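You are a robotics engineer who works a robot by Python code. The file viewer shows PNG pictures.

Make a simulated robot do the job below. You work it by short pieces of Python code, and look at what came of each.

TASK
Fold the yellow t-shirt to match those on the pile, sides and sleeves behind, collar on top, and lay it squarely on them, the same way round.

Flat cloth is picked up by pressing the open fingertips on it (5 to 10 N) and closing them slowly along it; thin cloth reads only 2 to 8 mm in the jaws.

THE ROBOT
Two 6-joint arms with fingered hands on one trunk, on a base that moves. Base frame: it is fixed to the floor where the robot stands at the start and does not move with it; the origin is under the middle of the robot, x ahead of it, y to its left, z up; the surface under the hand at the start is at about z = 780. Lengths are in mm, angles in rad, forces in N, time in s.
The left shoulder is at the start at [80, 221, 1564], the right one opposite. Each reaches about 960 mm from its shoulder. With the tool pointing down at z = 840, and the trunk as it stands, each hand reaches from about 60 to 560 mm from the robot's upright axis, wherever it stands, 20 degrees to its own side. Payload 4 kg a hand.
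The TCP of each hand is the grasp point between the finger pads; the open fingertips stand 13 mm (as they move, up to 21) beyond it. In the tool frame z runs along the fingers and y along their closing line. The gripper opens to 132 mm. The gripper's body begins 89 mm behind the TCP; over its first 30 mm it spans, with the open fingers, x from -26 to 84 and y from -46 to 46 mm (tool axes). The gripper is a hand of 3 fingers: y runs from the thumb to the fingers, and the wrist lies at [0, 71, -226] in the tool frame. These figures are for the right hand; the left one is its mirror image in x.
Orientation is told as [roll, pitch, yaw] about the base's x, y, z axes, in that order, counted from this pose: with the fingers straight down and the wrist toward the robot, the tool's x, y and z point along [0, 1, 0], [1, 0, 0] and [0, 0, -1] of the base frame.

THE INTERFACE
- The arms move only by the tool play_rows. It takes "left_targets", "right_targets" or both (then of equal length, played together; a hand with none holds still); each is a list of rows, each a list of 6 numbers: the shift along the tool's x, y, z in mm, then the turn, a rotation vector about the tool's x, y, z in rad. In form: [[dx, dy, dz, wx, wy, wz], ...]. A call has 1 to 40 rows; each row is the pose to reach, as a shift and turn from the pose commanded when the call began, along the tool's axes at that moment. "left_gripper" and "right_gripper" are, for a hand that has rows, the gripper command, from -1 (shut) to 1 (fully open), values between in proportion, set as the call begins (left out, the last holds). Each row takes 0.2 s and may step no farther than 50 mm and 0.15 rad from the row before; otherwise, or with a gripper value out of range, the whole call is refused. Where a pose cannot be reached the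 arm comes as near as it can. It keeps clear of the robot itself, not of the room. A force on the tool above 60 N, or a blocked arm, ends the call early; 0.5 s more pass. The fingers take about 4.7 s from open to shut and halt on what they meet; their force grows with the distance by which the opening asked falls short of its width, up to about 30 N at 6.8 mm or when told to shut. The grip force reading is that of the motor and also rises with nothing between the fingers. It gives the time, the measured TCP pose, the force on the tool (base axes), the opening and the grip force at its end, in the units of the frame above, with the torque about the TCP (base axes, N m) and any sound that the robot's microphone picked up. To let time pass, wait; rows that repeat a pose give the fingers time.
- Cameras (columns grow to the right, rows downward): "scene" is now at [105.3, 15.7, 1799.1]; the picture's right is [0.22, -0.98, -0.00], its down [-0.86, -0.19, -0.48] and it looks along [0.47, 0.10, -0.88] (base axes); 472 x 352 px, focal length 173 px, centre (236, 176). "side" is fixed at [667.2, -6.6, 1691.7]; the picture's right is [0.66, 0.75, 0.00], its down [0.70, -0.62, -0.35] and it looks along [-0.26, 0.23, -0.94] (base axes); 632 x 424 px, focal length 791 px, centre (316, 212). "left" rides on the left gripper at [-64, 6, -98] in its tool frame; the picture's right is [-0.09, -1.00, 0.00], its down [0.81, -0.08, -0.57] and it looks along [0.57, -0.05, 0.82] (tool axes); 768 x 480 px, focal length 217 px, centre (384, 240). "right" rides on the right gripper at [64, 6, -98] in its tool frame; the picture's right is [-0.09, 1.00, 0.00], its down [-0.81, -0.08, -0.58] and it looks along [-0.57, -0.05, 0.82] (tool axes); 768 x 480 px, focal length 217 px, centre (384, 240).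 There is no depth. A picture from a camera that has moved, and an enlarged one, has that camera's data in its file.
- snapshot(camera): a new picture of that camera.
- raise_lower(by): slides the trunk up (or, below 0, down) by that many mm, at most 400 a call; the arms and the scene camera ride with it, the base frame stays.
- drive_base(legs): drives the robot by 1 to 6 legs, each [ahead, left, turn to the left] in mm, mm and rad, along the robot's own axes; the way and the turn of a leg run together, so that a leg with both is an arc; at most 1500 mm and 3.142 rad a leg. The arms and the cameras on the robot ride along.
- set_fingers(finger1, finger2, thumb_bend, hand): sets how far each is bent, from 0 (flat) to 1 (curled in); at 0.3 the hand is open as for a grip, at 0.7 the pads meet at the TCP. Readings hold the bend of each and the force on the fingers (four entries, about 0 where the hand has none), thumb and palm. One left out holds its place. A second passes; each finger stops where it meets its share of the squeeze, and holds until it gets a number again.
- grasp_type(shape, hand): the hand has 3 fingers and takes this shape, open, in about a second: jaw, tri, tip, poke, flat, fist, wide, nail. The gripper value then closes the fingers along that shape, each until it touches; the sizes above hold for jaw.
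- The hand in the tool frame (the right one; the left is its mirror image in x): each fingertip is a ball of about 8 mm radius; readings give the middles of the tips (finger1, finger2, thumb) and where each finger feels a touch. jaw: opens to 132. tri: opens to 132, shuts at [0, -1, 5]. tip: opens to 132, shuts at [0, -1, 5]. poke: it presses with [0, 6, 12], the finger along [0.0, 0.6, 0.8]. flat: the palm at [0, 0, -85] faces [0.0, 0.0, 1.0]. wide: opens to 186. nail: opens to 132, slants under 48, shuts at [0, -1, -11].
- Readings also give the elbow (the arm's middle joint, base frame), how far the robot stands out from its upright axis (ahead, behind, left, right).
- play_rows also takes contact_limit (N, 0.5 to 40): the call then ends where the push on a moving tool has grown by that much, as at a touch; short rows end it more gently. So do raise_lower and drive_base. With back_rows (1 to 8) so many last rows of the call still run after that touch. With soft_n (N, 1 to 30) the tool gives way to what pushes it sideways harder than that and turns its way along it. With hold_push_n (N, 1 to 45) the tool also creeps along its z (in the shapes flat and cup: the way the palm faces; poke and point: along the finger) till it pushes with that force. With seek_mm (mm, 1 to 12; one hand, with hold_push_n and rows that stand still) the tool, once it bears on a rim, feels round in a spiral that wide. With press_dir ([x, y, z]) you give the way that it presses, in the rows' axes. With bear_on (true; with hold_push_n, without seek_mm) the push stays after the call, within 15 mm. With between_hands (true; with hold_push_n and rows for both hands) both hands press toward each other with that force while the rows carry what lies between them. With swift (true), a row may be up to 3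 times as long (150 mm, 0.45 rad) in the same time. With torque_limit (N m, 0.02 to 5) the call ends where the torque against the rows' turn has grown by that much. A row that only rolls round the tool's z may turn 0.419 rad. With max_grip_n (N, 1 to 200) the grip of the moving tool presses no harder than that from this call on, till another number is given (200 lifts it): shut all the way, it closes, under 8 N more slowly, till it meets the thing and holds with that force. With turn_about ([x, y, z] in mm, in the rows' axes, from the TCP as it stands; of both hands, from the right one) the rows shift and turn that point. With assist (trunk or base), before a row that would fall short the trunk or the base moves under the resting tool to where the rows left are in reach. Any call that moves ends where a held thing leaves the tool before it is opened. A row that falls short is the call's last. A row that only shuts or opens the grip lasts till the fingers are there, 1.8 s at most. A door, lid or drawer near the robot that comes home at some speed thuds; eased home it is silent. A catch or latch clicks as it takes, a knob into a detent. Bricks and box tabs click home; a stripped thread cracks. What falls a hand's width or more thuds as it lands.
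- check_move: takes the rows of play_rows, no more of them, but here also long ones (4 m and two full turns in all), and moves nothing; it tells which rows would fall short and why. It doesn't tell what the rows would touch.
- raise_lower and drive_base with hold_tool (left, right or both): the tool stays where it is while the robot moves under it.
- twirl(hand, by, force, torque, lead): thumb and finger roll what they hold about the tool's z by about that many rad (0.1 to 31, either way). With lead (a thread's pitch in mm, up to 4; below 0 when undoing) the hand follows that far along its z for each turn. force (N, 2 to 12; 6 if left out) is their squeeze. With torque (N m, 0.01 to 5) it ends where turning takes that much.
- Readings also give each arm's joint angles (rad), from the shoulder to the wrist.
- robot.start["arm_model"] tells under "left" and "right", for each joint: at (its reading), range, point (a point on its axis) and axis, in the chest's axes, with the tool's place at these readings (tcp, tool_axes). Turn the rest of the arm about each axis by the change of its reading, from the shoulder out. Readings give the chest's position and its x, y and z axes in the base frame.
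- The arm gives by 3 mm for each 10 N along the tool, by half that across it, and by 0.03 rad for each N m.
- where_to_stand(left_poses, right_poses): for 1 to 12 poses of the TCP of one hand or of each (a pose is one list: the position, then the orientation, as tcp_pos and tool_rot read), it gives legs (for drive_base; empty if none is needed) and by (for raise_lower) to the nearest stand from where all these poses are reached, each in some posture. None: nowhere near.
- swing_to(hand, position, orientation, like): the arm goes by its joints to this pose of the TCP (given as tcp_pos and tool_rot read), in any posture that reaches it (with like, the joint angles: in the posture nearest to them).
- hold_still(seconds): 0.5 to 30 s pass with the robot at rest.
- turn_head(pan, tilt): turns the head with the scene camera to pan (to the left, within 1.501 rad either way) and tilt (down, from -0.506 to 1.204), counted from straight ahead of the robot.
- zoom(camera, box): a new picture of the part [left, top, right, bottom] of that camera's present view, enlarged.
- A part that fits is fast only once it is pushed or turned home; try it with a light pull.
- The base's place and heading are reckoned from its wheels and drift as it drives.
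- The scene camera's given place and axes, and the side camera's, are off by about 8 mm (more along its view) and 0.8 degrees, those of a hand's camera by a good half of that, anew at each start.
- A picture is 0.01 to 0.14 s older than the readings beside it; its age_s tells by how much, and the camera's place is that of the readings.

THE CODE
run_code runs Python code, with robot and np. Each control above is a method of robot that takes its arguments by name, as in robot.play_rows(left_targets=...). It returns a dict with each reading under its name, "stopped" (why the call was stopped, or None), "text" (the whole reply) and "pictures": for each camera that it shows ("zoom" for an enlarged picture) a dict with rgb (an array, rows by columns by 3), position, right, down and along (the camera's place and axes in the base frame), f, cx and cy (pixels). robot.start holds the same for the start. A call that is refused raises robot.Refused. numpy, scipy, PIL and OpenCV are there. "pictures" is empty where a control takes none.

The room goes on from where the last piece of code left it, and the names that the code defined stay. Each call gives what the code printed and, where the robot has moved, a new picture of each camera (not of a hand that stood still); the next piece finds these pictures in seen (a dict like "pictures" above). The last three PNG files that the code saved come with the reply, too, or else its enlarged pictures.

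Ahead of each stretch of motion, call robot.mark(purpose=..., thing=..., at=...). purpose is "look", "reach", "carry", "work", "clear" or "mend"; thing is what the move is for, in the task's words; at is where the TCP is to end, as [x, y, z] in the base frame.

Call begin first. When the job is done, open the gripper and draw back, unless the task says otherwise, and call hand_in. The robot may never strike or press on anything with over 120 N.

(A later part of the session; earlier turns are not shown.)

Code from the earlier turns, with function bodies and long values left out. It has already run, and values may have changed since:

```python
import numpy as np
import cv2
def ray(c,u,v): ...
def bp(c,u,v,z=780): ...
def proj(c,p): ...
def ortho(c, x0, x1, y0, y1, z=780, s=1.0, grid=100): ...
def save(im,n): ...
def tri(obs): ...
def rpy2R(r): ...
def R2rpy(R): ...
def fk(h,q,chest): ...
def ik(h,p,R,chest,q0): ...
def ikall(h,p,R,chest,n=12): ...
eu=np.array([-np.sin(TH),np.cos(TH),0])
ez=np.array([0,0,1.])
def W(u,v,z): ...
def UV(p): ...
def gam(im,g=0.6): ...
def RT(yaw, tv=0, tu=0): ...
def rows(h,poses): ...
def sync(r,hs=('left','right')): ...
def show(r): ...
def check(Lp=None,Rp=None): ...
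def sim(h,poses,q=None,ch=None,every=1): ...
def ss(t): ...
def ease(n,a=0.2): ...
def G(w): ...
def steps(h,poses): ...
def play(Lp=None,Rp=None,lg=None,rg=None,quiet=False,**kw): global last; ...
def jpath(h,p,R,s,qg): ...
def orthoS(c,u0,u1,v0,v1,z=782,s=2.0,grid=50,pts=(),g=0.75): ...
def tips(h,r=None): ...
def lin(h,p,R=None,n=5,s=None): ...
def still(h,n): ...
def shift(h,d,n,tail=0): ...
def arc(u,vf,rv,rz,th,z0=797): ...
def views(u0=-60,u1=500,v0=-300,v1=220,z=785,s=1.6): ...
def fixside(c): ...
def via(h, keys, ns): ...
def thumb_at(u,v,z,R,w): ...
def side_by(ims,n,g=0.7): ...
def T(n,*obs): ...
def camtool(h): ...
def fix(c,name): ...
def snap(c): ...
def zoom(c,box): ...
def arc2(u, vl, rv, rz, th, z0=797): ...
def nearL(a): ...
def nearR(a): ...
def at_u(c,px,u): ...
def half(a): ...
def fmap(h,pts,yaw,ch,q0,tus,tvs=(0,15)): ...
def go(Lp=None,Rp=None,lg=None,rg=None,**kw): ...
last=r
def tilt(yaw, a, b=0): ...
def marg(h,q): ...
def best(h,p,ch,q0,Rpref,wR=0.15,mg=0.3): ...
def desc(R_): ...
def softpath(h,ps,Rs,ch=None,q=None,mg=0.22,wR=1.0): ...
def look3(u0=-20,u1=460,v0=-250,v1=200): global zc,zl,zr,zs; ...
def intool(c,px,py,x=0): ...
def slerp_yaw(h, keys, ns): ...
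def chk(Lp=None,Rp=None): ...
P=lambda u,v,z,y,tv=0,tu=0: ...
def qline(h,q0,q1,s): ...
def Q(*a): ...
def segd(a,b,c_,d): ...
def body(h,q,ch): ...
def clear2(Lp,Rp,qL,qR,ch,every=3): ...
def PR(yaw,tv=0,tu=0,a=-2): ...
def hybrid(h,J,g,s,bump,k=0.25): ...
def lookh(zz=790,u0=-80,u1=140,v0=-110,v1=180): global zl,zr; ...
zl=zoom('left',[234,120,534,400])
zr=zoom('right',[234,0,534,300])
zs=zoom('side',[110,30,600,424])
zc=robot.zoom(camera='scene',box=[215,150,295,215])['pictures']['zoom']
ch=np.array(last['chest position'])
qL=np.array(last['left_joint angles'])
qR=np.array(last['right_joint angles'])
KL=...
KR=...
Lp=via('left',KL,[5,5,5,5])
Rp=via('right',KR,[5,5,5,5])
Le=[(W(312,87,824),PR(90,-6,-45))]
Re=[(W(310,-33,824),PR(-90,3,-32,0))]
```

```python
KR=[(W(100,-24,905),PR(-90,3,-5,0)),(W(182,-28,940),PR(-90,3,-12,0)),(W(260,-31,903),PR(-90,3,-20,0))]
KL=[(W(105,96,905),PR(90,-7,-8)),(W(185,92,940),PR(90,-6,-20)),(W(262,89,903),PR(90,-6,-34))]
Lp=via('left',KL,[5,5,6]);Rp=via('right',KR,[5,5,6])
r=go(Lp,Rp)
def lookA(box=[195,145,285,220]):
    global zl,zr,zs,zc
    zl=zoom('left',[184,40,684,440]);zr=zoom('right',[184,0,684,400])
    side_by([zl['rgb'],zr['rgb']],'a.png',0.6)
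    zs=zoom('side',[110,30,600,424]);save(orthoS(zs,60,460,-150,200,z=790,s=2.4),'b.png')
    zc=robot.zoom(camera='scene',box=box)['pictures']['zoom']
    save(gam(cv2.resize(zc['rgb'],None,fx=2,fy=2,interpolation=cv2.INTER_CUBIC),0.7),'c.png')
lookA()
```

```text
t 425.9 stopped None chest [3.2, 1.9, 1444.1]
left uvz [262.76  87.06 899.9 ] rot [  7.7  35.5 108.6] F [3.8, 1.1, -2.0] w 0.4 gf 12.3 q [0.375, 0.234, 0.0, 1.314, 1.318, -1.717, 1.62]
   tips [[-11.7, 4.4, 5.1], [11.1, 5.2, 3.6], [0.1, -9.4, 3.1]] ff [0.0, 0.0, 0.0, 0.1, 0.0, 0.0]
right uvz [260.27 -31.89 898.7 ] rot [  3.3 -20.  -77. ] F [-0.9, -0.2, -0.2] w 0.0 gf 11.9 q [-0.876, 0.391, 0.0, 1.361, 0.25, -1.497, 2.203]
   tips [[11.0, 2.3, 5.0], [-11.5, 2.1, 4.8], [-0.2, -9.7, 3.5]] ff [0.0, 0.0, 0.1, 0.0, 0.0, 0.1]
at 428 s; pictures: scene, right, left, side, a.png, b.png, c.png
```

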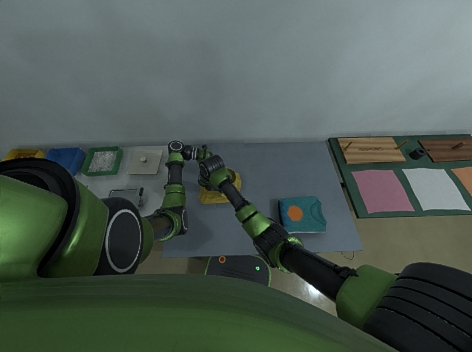

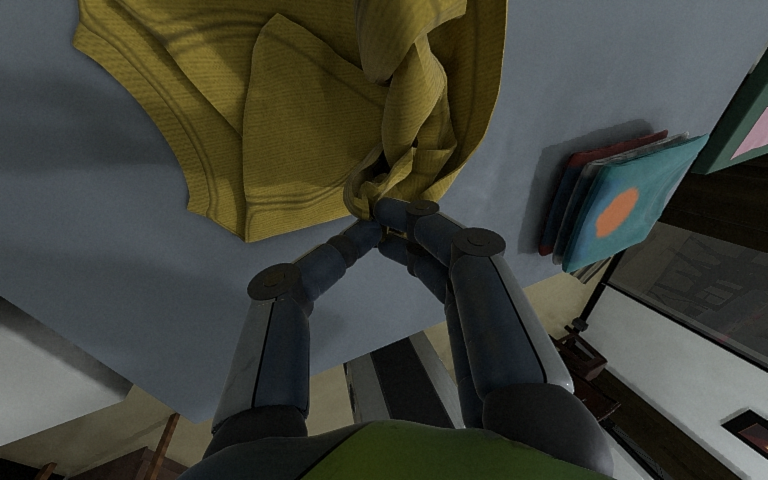

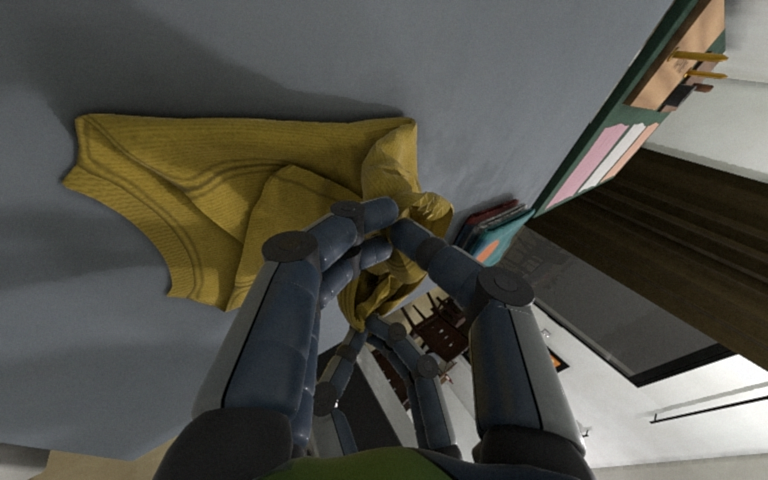

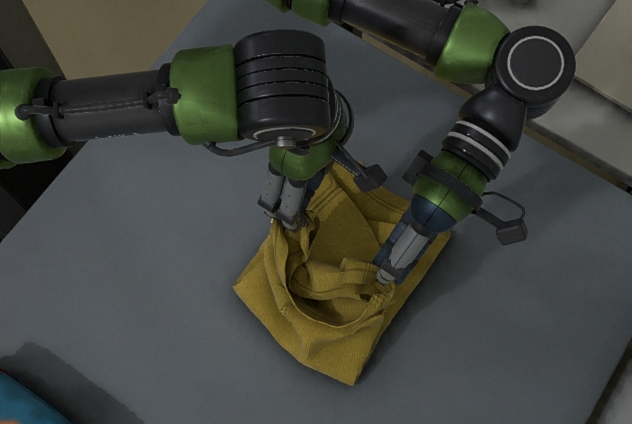

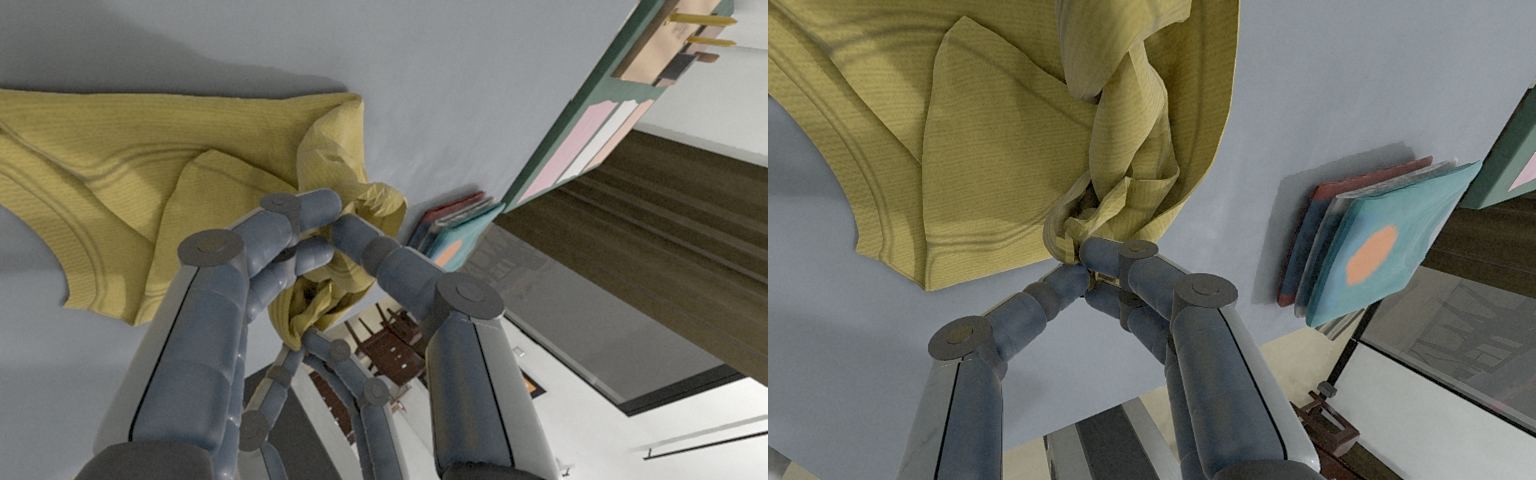

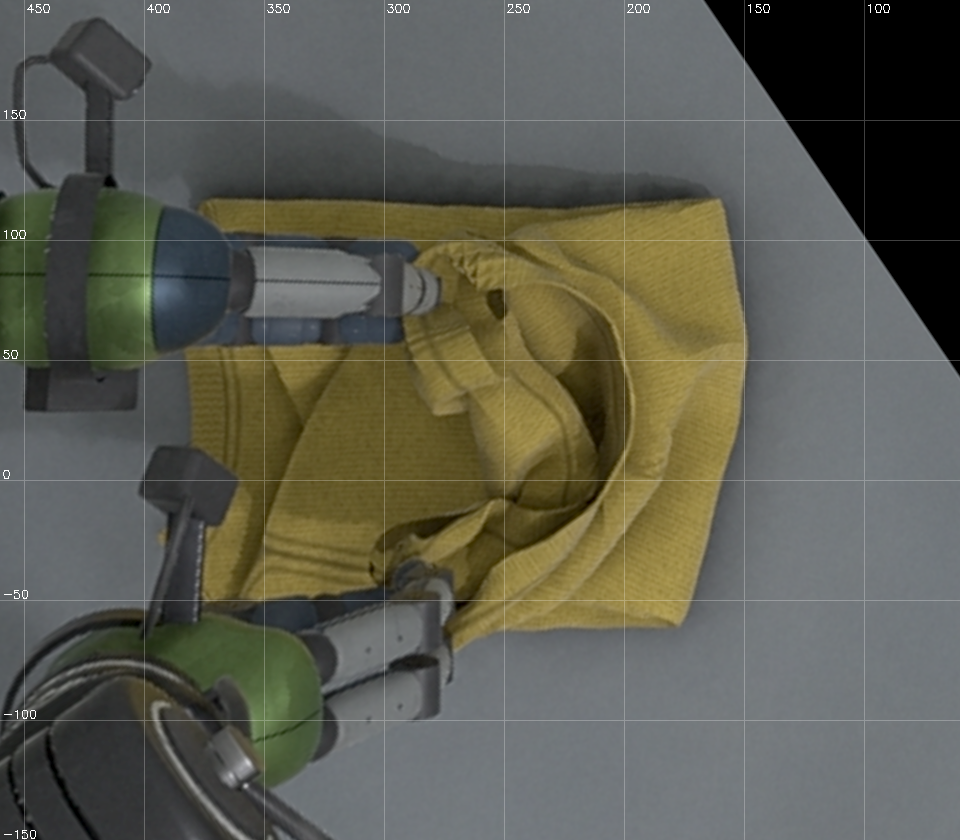

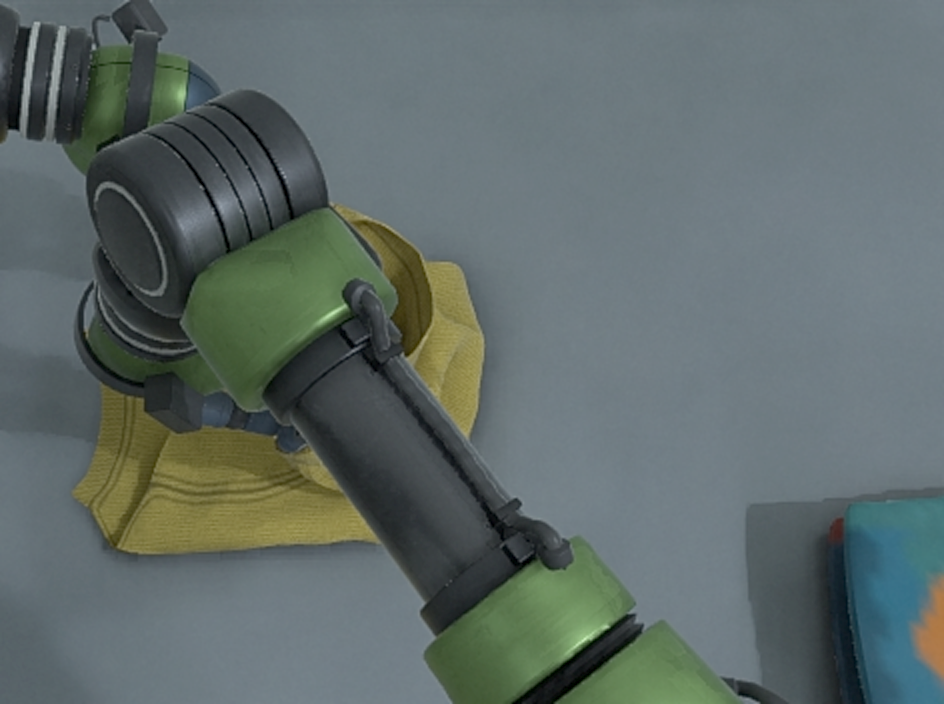

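```python
KL=[(W(300,98,868),PR(90,-5,-41)),(W(320,99,842),PR(90,-4,-45))]
KR=[(W(295,-44,868),PR(-90,2,-24,0)),(W(312,-45,842),PR(-90,1,-26,0))]
Lp=via('left',KL,[4,4]);Rp=via('right',KR,[4,4])
clear2(Lp,Rp,np.array(last['left_joint angles']),np.array(last['right_joint angles']),ch,4)
r=go(Lp,Rp)
lookA()
```

```text
0 err 0 0 [ 0.39  0.25  1.26  1.33 -1.72  1.59] [-0.88  0.41  1.31  0.24 -1.48  2.21] clr 15 hand cam dq 0.05 0.05
4 err 0 0 [ 0.5   0.37  0.9   1.39 -1.79  1.32] [-0.97  0.51  1.05  0.19 -1.36  2.27] clr 33 hand cam dq 0.08 0.06
7 err 0 0 [ 0.54  0.44  0.69  1.39 -1.82  1.18] [-0.99  0.57  0.9   0.18 -1.29  2.27] clr 28 fore wrist dq 0.04 0.03
worst (np.float64(15.4344665616389), 'hand', 'cam', 0)
t 435.1 stopped None chest [3.4, 2.5, 1444.1]
left uvz [320.36  97.5  838.7 ] rot [  6.3  46.9 108.9] F [4.1, 1.1, -2.7] w 0.4 gf 12.6 q [0.543, 0.419, 0.0, 0.728, 1.398, -1.817, 1.192]
   tips [[-11.7, 4.4, 5.1], [11.1, 5.2, 3.6], [0.1, -9.4, 3.1]] ff [0.0, 0.0, 0.0, 0.0, 0.0, 0.0]
right uvz [311.31 -44.87 841.8 ] rot [  1.  -26.  -76.1] F [-1.2, -0.5, 0.2] w 0.0 gf 12.6 q [-0.988, 0.55, 0.0, 0.935, 0.175, -1.309, 2.276]
   tips [[11.0, 2.3, 5.0], [-11.5, 2.1, 4.8], [-0.2, -9.7, 3.5]] ff [0.0, 0.0, 0.1, 0.0, 0.0, 0.0]
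at 437 s; pictures: scene, right, left, side, a.png, b.png, c.png
```

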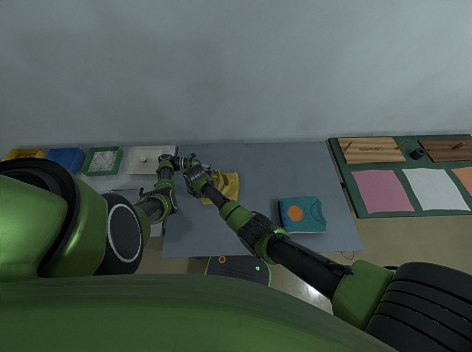

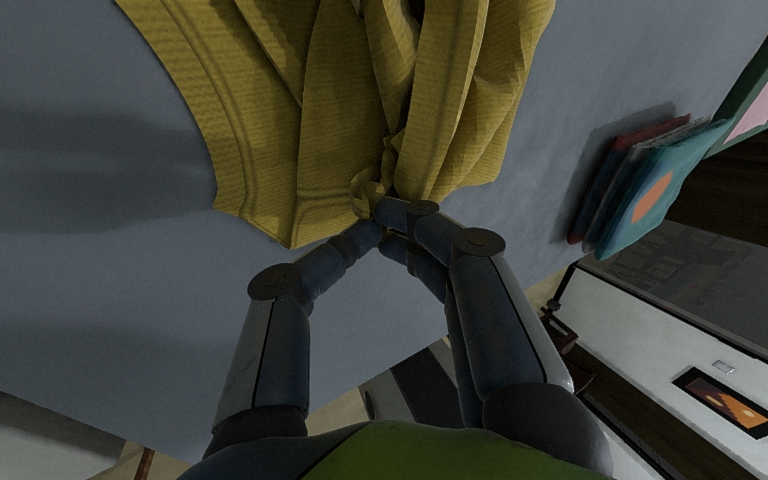

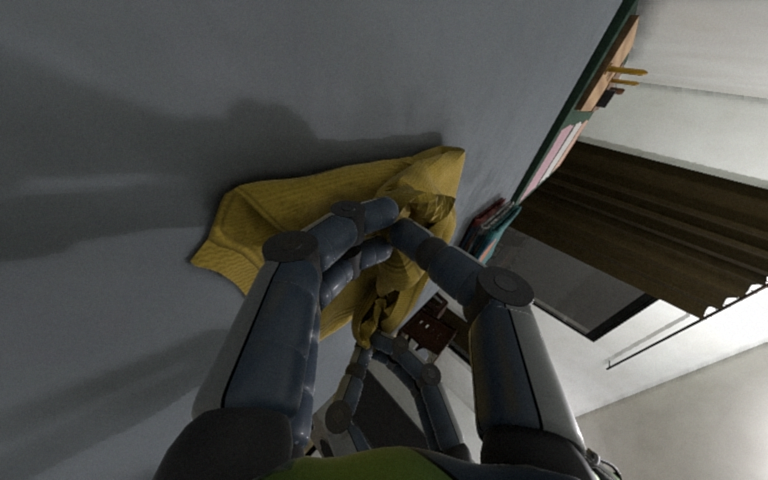

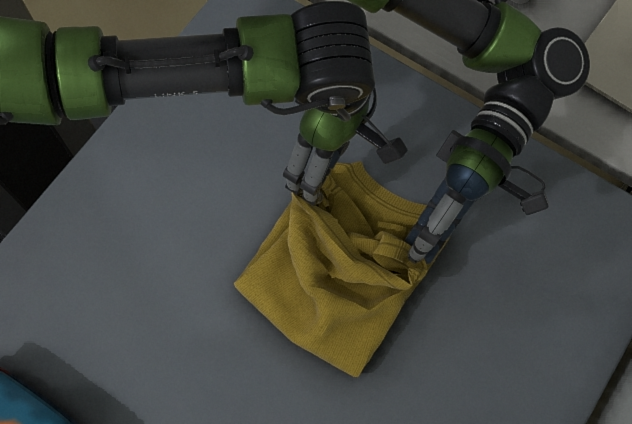

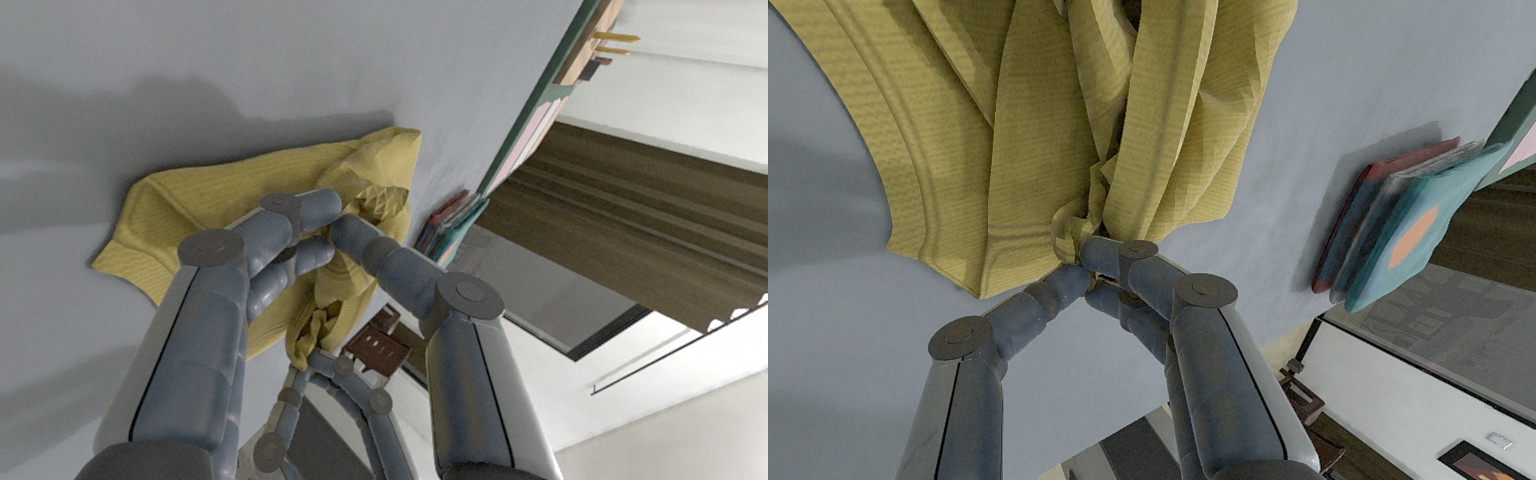

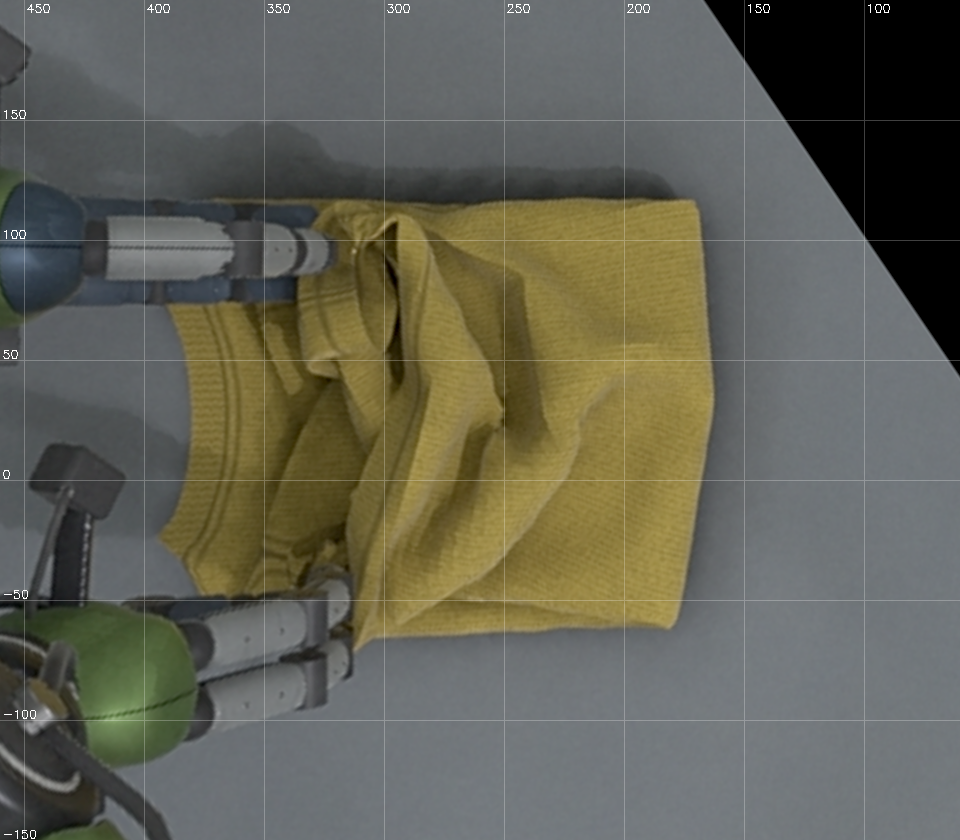

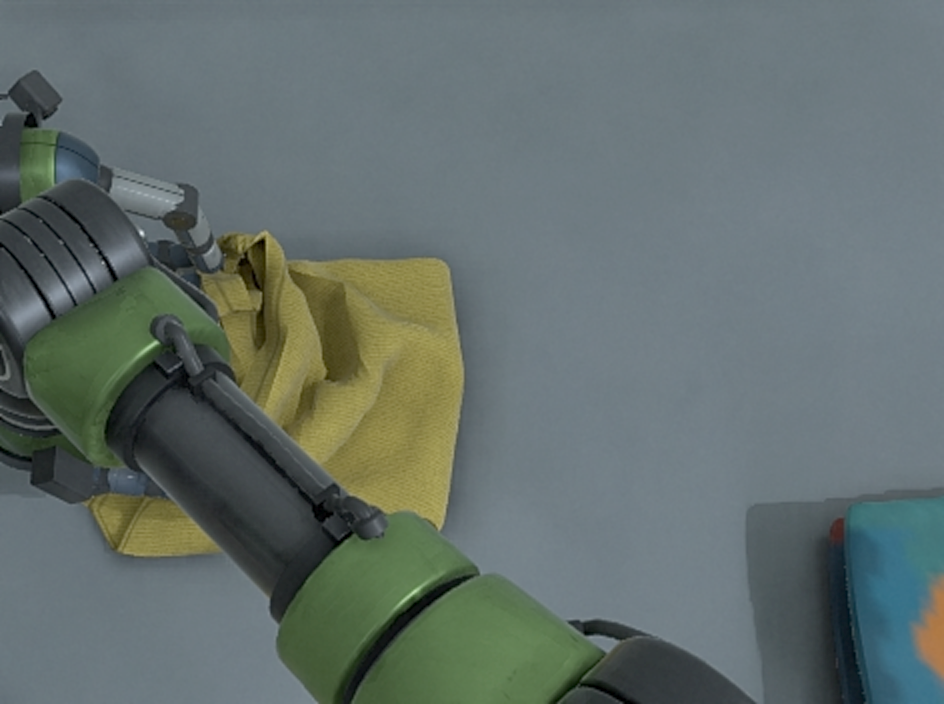

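```python
r=go(lin('left',W(332,95,826),None,4),lin('right',W(316,-41,823),None,4))
robot.mark(purpose='clear',thing='yellow t-shirt hem',at=W(350,-41,862).tolist())
r=go(shift('left',ez*5+eu*3,2,3),shift('right',ez*4+eu*3,2,3),lg=G(28),rg=G(28))
Lp=via('left',[(W(362,95,842),PR(90,-4,-42)),(W(380,95,866),PR(90,-4,-34))],[3,3])
Rp=via('right',[(W(340,-41,840),PR(-90,1,-22,0)),(W(352,-41,866),PR(-90,1,-14,0))],[3,3])
clear2(Lp,Rp,np.array(last['left_joint angles']),np.array(last['right_joint angles']),ch,3)
r=go(Lp,Rp)
lookA()
```

```text
t 443.2 stopped None chest [3.4, 2.8, 1444.1]
left uvz [333.11  93.2  822.5 ] rot [  6.3  46.9 108.9] F [4.3, 1.3, -2.1] w 0.4 gf 11.6 q [0.571, 0.471, 0.0, 0.585, 1.361, -1.824, 1.093]
   tips [[-11.7, 4.4, 5.1], [11.1, 5.2, 3.6], [-0.1, -8.1, 3.6]] ff [0.1, 0.0, 0.0, 0.1, 0.0, 0.0]
right uvz [315.57 -40.9  823.3 ] rot [  1.  -26.1 -76.1] F [-1.3, -0.6, 0.6] w 0.0 gf 12.2 q [-0.99, 0.593, 0.0, 0.806, 0.178, -1.223, 2.262]
   tips [[11.0, 2.3, 5.0], [-11.5, 2.1, 4.8], [-0.2, -9.7, 3.5]] ff [0.0, 0.1, 0.0, 0.0, 0.1, 0.1]
t 444.9 stopped None chest [3.4, 2.8, 1444.1]
left uvz [335.41  93.06 827.3 ] rot [  6.3  46.9 109. ] F [4.2, 1.4, -2.5] w 27.4 gf 0.2 q [0.574, 0.456, 0.0, 0.63, 1.367, -1.834, 1.122]
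   tips [[-11.9, 21.7, 4.7], [12.6, 22.1, 4.6], [0.8, -22.9, 3.9]] ff [0.0, 0.0, 0.0, 0.0, 0.0, 0.0]
right uvz [318.33 -40.41 826.4 ] rot [  1.  -26.1 -76.1] F [-1.1, -0.5, -0.2] w 27.7 gf 0.1 q [-0.991, 0.599, 0.0, 0.805, 0.178, -1.229, 2.265]
   tips [[11.2, 21.7, 5.4], [-12.1, 22.1, 5.6], [-0.2, -23.3, 4.1]] ff [0.1, 0.0, 0.0, 0.0, 0.1, 0.0]
0 err 0 0 [ 0.58  0.49  0.58  1.35 -1.84  1.1 ] [-0.99  0.62  0.77  0.19 -1.21  2.26] clr 31 hand cam dq 0.05 0.04
3 err 0 0 [ 0.62  0.42  0.83  1.29 -1.87  1.25] [-0.99  0.59  0.9   0.27 -1.23  2.25] clr 37 hand cam dq 0.12 0.08
5 err 0 0 [ 0.61  0.37  1.01  1.24 -1.88  1.35] [-0.97  0.54  1.02  0.34 -1.26  2.23] clr 40 hand cam dq 0.05 0.04
worst (np.float64(30.98386287057049), 'hand', 'cam', 0)
t 446.7 stopped None chest [3.4, 2.8, 1444.1]
left uvz [379.74  95.2  866.5 ] rot [  4.5  35.8 106.9] F [3.9, 1.9, -2.1] w 27.4 gf 0.1 q [0.611, 0.349, 0.0, 1.054, 1.248, -1.887, 1.365]
   tips [[-11.9, 21.7, 4.7], [12.6, 22.1, 4.6], [0.8, -22.9, 3.9]] ff [0.1, 0.1, 0.1, 0.0, 0.0, 0.1]
right uvz [351.34 -40.   866.2 ] rot [  0.8 -14.1 -76.1] F [-0.6, -0.5, -0.1] w 27.7 gf 0.1 q [-0.969, 0.525, 0.0, 1.052, 0.34, -1.272, 2.239]
   tips [[11.2, 21.7, 5.4], [-12.1, 22.1, 5.6], [-0.2, -23.3, 4.1]] ff [0.0, 0.1, 0.1, 0.0, 0.0, 0.0]
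at 447 s; pictures: scene, right, left, side, a.png, b.png, c.png
```

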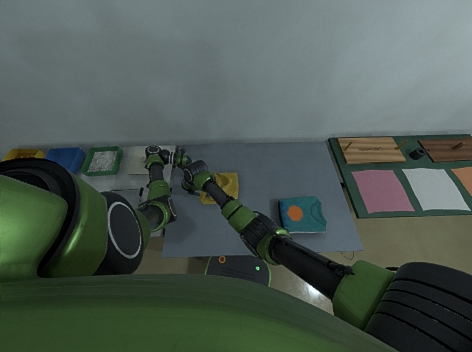

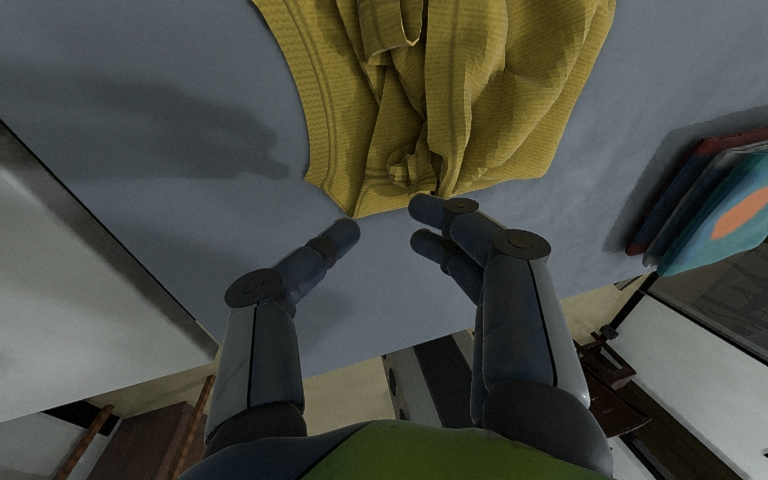

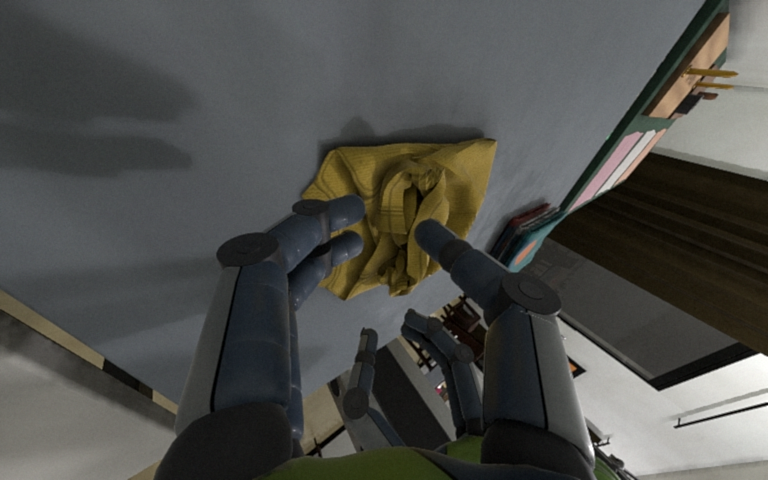

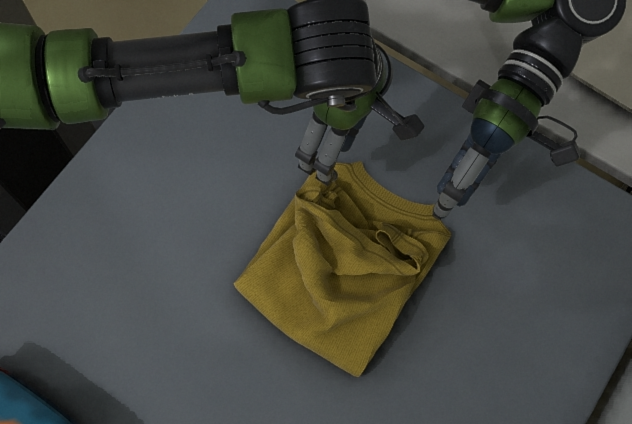

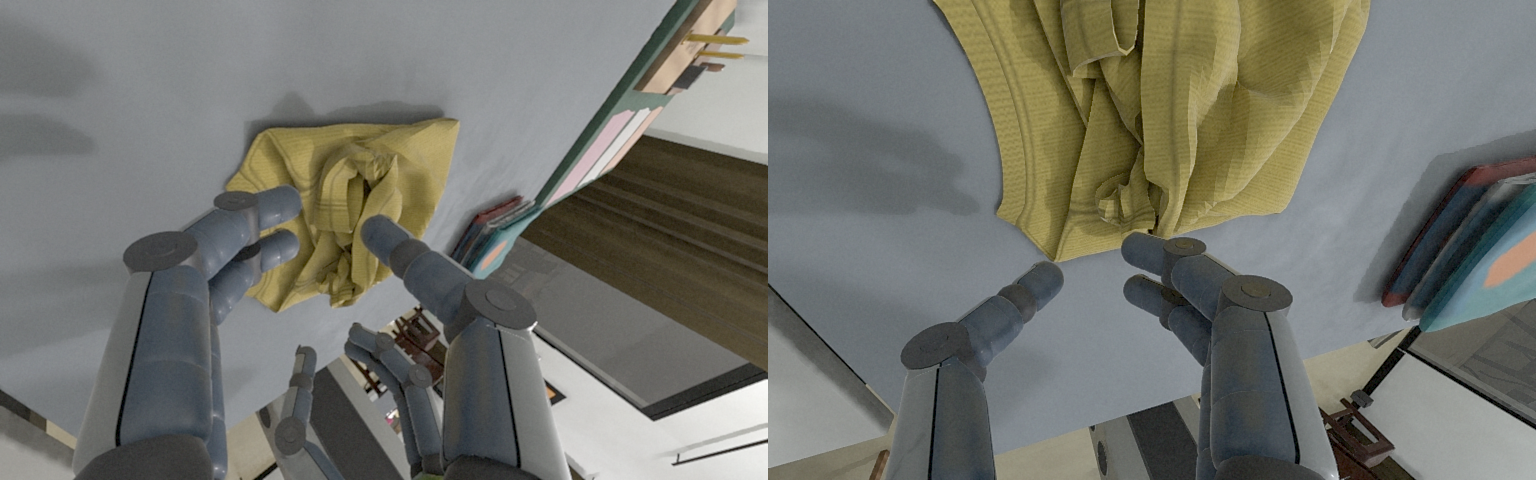

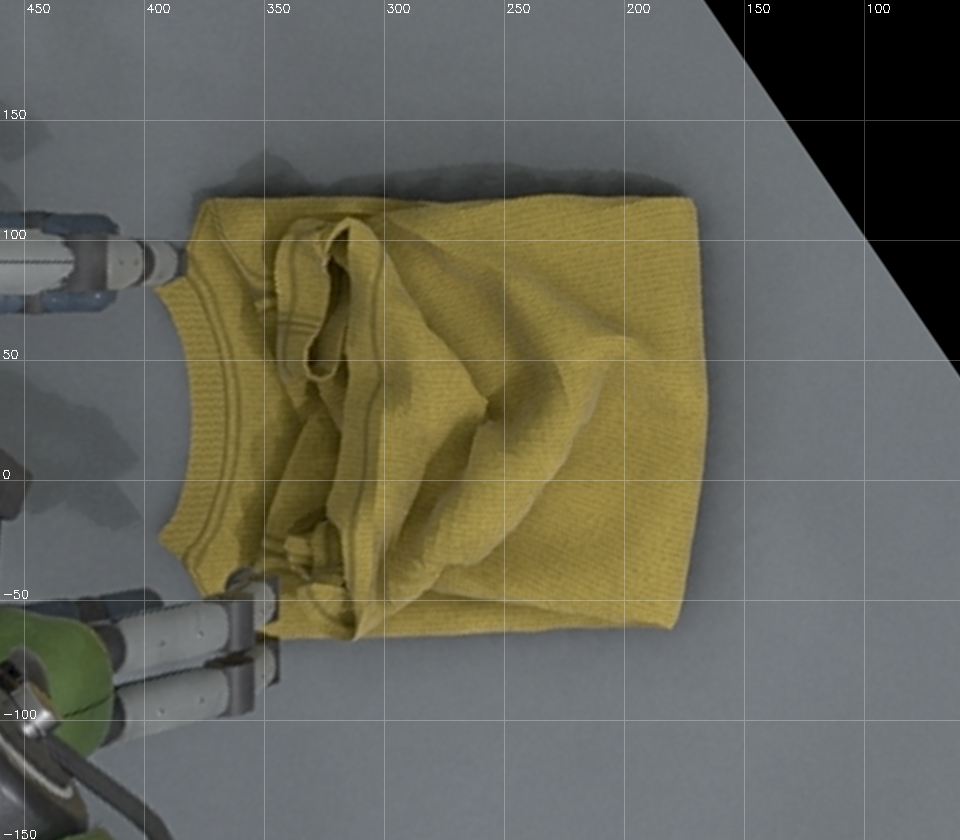

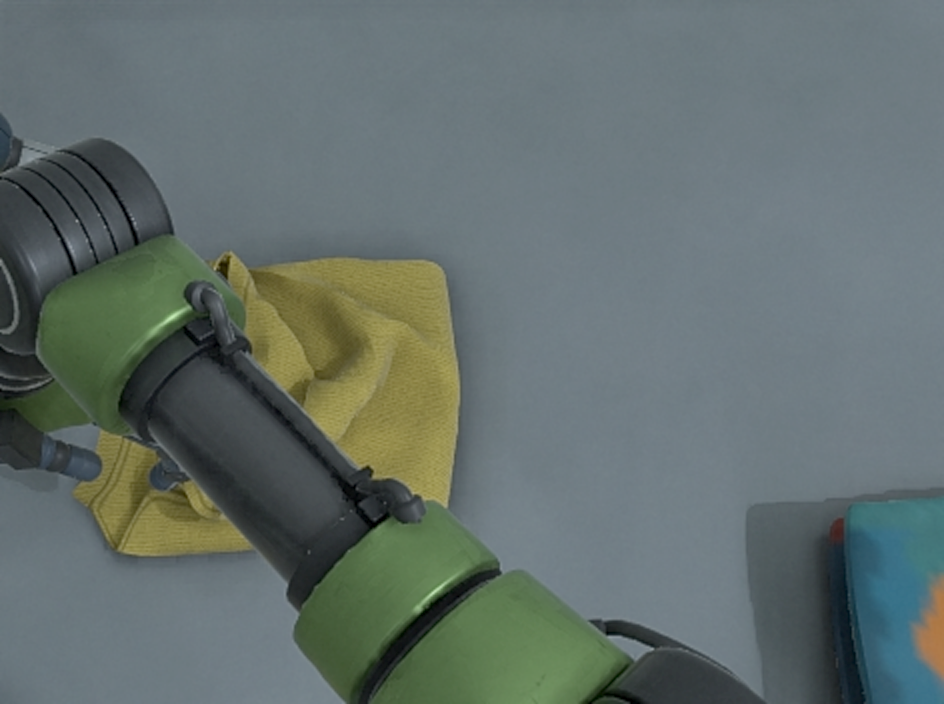

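```python
zs=zoom('side',[280,165,450,300]);save(gam(cv2.resize(zs['rgb'],None,fx=2,fy=2,interpolation=cv2.INTER_CUBIC),0.65),'a.png')
zl=zoom('left',[330,140,500,305]);save(gam(cv2.resize(zl['rgb'],None,fx=2,fy=2,interpolation=cv2.INTER_CUBIC),0.6),'b.png')
zr=zoom('right',[330,0,560,215]);save(gam(cv2.resize(zr['rgb'],None,fx=2,fy=2,interpolation=cv2.INTER_CUBIC),0.6),'c.png')
```

```text
at 447 s; pictures: a.png, b.png, c.png
```

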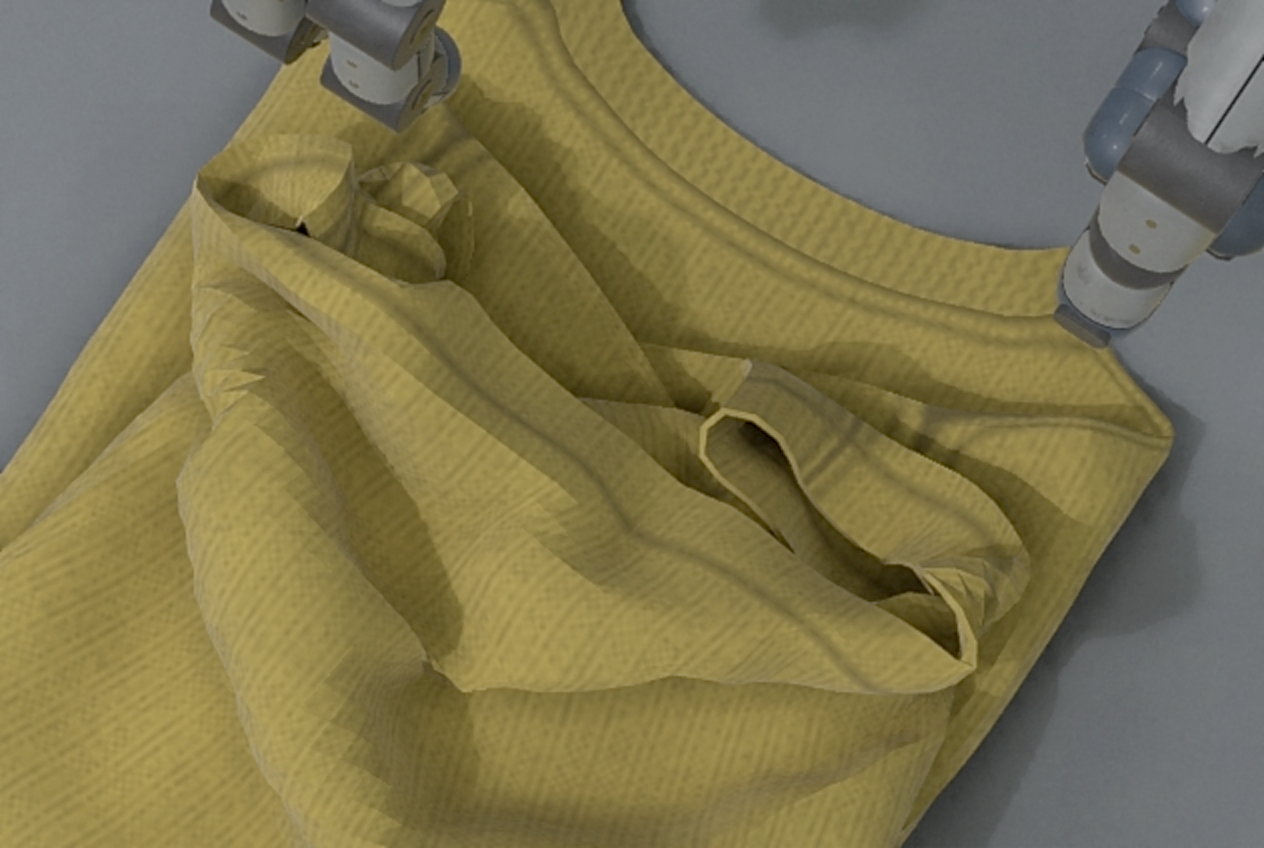

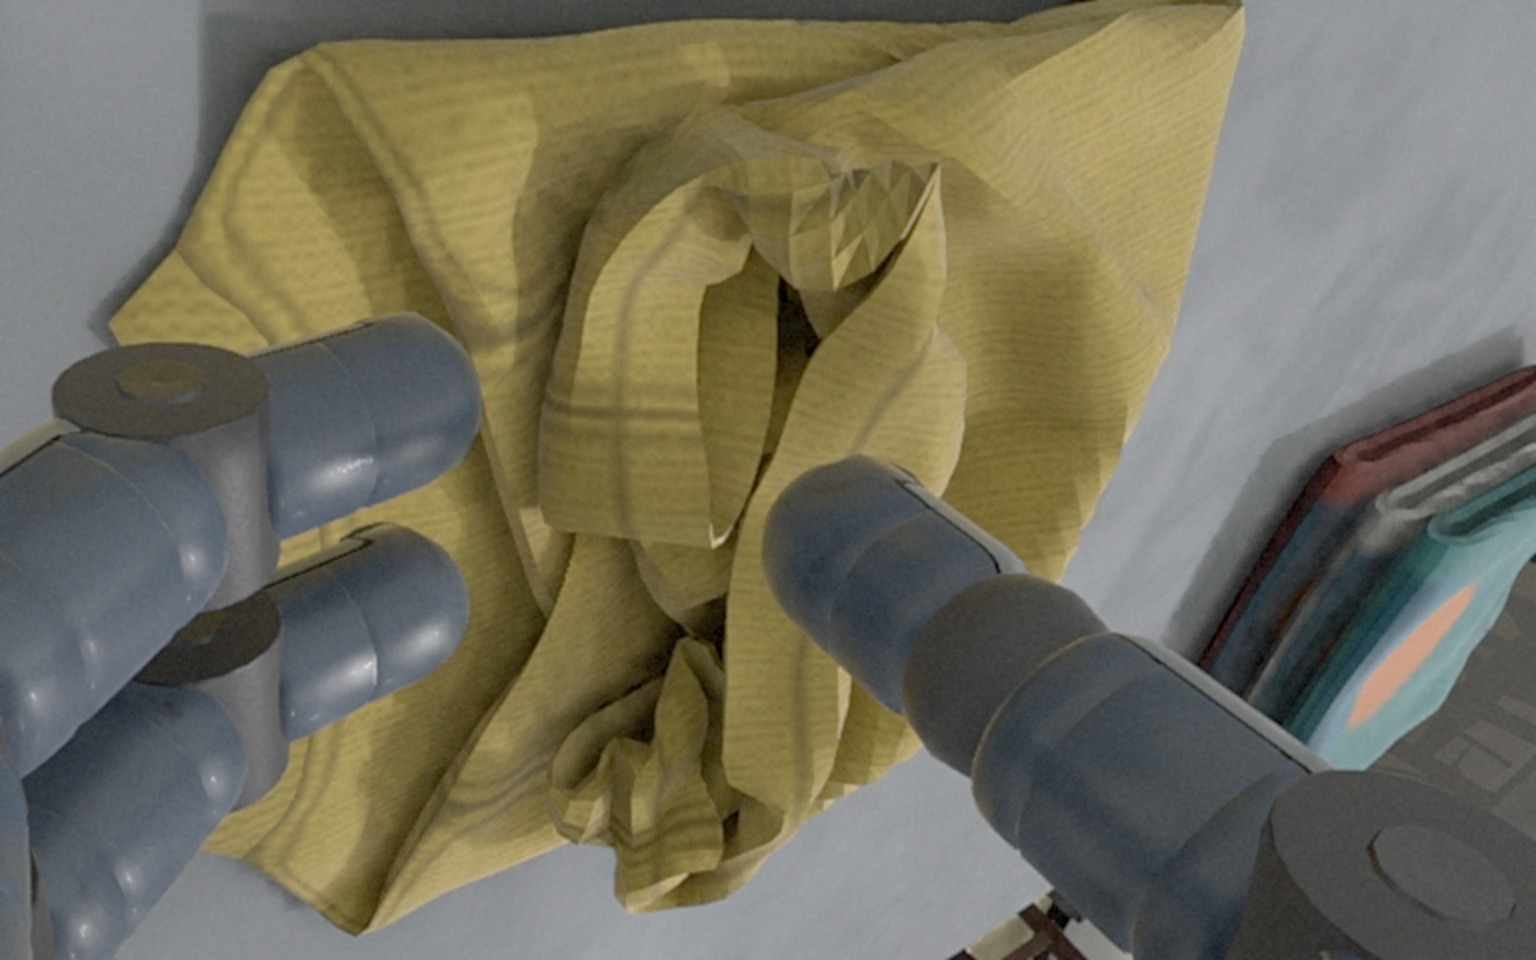

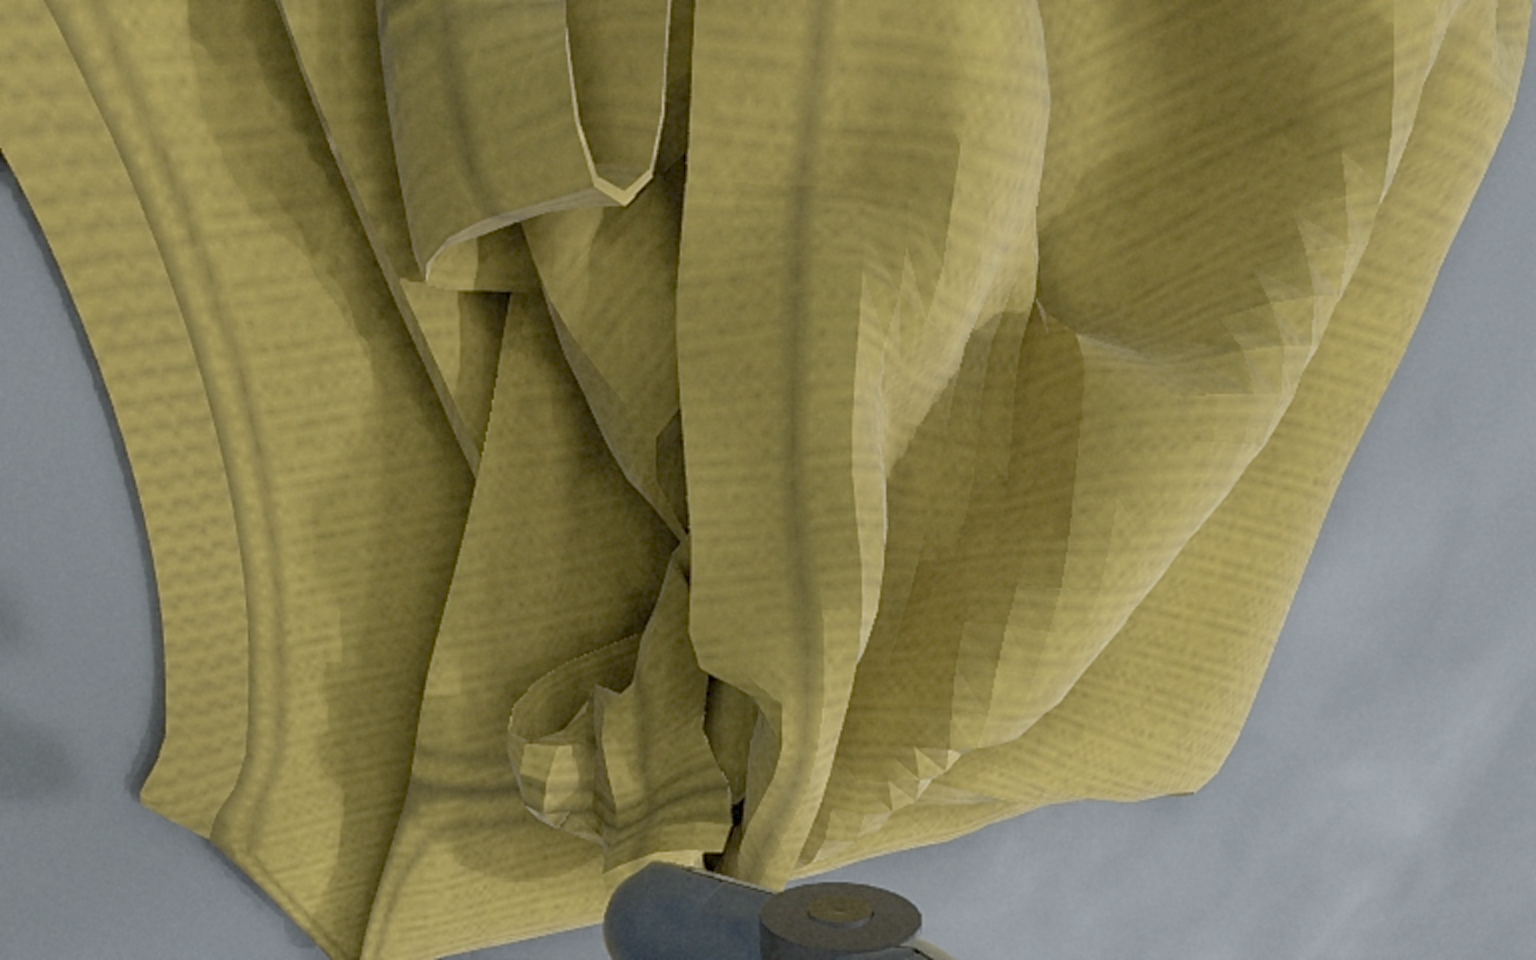

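```python
h2=lambda c,x,y:(c,x/2,y/2)
T('far front corner',h2(zs,970,668),h2(zl,938,163))
T('far flap tip',h2(zs,705,425),h2(zr,625,203),h2(zl,718,545))
T('far flap bend',h2(zs,750,362),h2(zr,425,275),h2(zl,545,525))
T('near front corner',h2(zs,197,180),h2(zl,720,900))
T('front kink',h2(zs,470,290),h2(zr,700,665),h2(zl,730,785))
T('dimple',h2(zs,428,660),h2(zr,1040,300))
T('near flap tip',h2(zs,350,145),h2(zl,630,910))
T('far knot',h2(zs,890,562),h2(zl,835,288))
T('fold far corner',(snap('side'),359,377),h2(zl,1240,5))
T('fold near corner',(snap('side'),234,285),h2(zr,1215,780))
T('ridge',h2(zs,262,378),h2(zr,930,780))
T('neck near',(snap('side'),360,162),h2(zr,142,798))
T('far shoulder',h2(zs,1170,437),h2(zl,300,55))
```

```text
far front corner [301.09 110.06 830.7 ] [0.4, 0.4]
far flap tip [316.05  44.84 822.8 ] [1.0, 1.4, 2.2]
far flap bend [337.62  42.35 803.  ] [1.1, 1.6, 2.0]
near front corner [299.55 -55.47 831.  ] [1.1, 1.1]
front kink [310.61  -4.61 835.  ] [2.7, 1.5, 2.5]
dimple [251.43  29.93 818.8 ] [1.7, 1.7]
near flap tip [324.66 -38.91 829.4 ] [2.4, 2.4]
far knot [310.61  89.16 826.5 ] [1.4, 1.4]
fold far corner [171.29 116.72 795.7 ] [0.8, 0.8]
fold near corner [176.44 -55.68 804.  ] [1.6, 1.6]
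ridge [273.29 -24.67 840.  ] [2.0, 2.0]
neck near [395.1  -25.83 783.3 ] [0.6, 0.6]
far shoulder [375.27 115.32 787.1 ] [0.3, 0.3]
at 447 s; pictures: none, as the robot has not moved
```

```python
robot.mark(purpose='mend',thing='yellow t-shirt hem',at=W(316,-36,828).tolist())
Lp=via('left',[(W(322,89,866),PR(90,-6,-8,0)),(W(309,89,829),PR(90,-6,0,0))],[7,5])
Rp=via('right',[(W(322,-36,868),PR(-90,2,-3,0)),(W(316,-36,830),PR(-90,2,0,0))],[7,5])
clear2(Lp,Rp,np.array(last['left_joint angles']),np.array(last['right_joint angles']),ch,4)
r=go(Lp,Rp,lg=G(31),rg=G(37))
def lookB():
    global zl,zr,zs
    zs=zoom('side',[225,140,470,390]);save(gam(cv2.resize(zs['rgb'],None,fx=2,fy=2,interpolation=cv2.INTER_CUBIC),0.65),'a.png')
    zl=zoom('left',[264,130,544,380]);save(gam(cv2.resize(zl['rgb'],None,fx=1.5,fy=1.5,interpolation=cv2.INTER_CUBIC),0.6),'b.png')
    zr=zoom('right',[244,20,584,300]);save(gam(cv2.resize(zr['rgb'],None,fx=1.5,fy=1.5,interpolation=cv2.INTER_CUBIC),0.6),'c.png')
lookB()
```

```text
0 err 0 0 [ 0.6   0.36  1.03  1.23 -1.88  1.37] [-0.97  0.53  1.04  0.35 -1.26  2.23] clr 39 hand cam dq 0.02 0.01
4 err 0 0 [ 0.41  0.26  1.33  0.97 -1.77  1.58] [-0.89  0.42  1.2   0.47 -1.26  2.14] clr 16 hand cam dq 0.08 0.04
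8 err 0 0 [ 0.26  0.25  1.37  0.77 -1.7   1.67] [-0.84  0.37  1.22  0.57 -1.21  2.06] clr 9 hand cam dq 0.04 0.03
11 err 0 0 [ 0.22  0.26  1.31  0.7  -1.63  1.66] [-0.83  0.37  1.15  0.61 -1.15  1.99] clr 9 hand cam dq 0.01 0.01
worst (np.float64(8.919704362594032), 'hand', 'cam', 10)
t 449.5 stopped None chest [3.4, 1.6, 1444.1]
left uvz [308.6   88.55 829.7 ] rot [  5.8   0.  104.3] F [2.0, 0.4, -1.0] w 30.8 gf 0.1 q [0.218, 0.243, 0.0, 1.34, 0.702, -1.637, 1.667]
   tips [[-12.0, 23.9, 5.4], [11.7, 23.4, 4.9], [0.0, -25.5, 4.6]] ff [0.0, 0.0, 0.0, 0.1, 0.0, 0.0]
right uvz [315.45 -35.98 829.7 ] rot [  1.7  -0.3 -75.6] F [-0.2, -0.1, 0.2] w 36.5 gf 0.0 q [-0.834, 0.363, 0.0, 1.173, 0.602, -1.161, 2.002]
   tips [[12.4, 26.6, 6.2], [-12.6, 26.1, 4.2], [-0.2, -27.1, 4.2]] ff [0.1, 0.1, 0.0, 0.0, 0.0, 0.1]
at 450 s; pictures: scene, right, left, side, a.png, b.png, c.png
```

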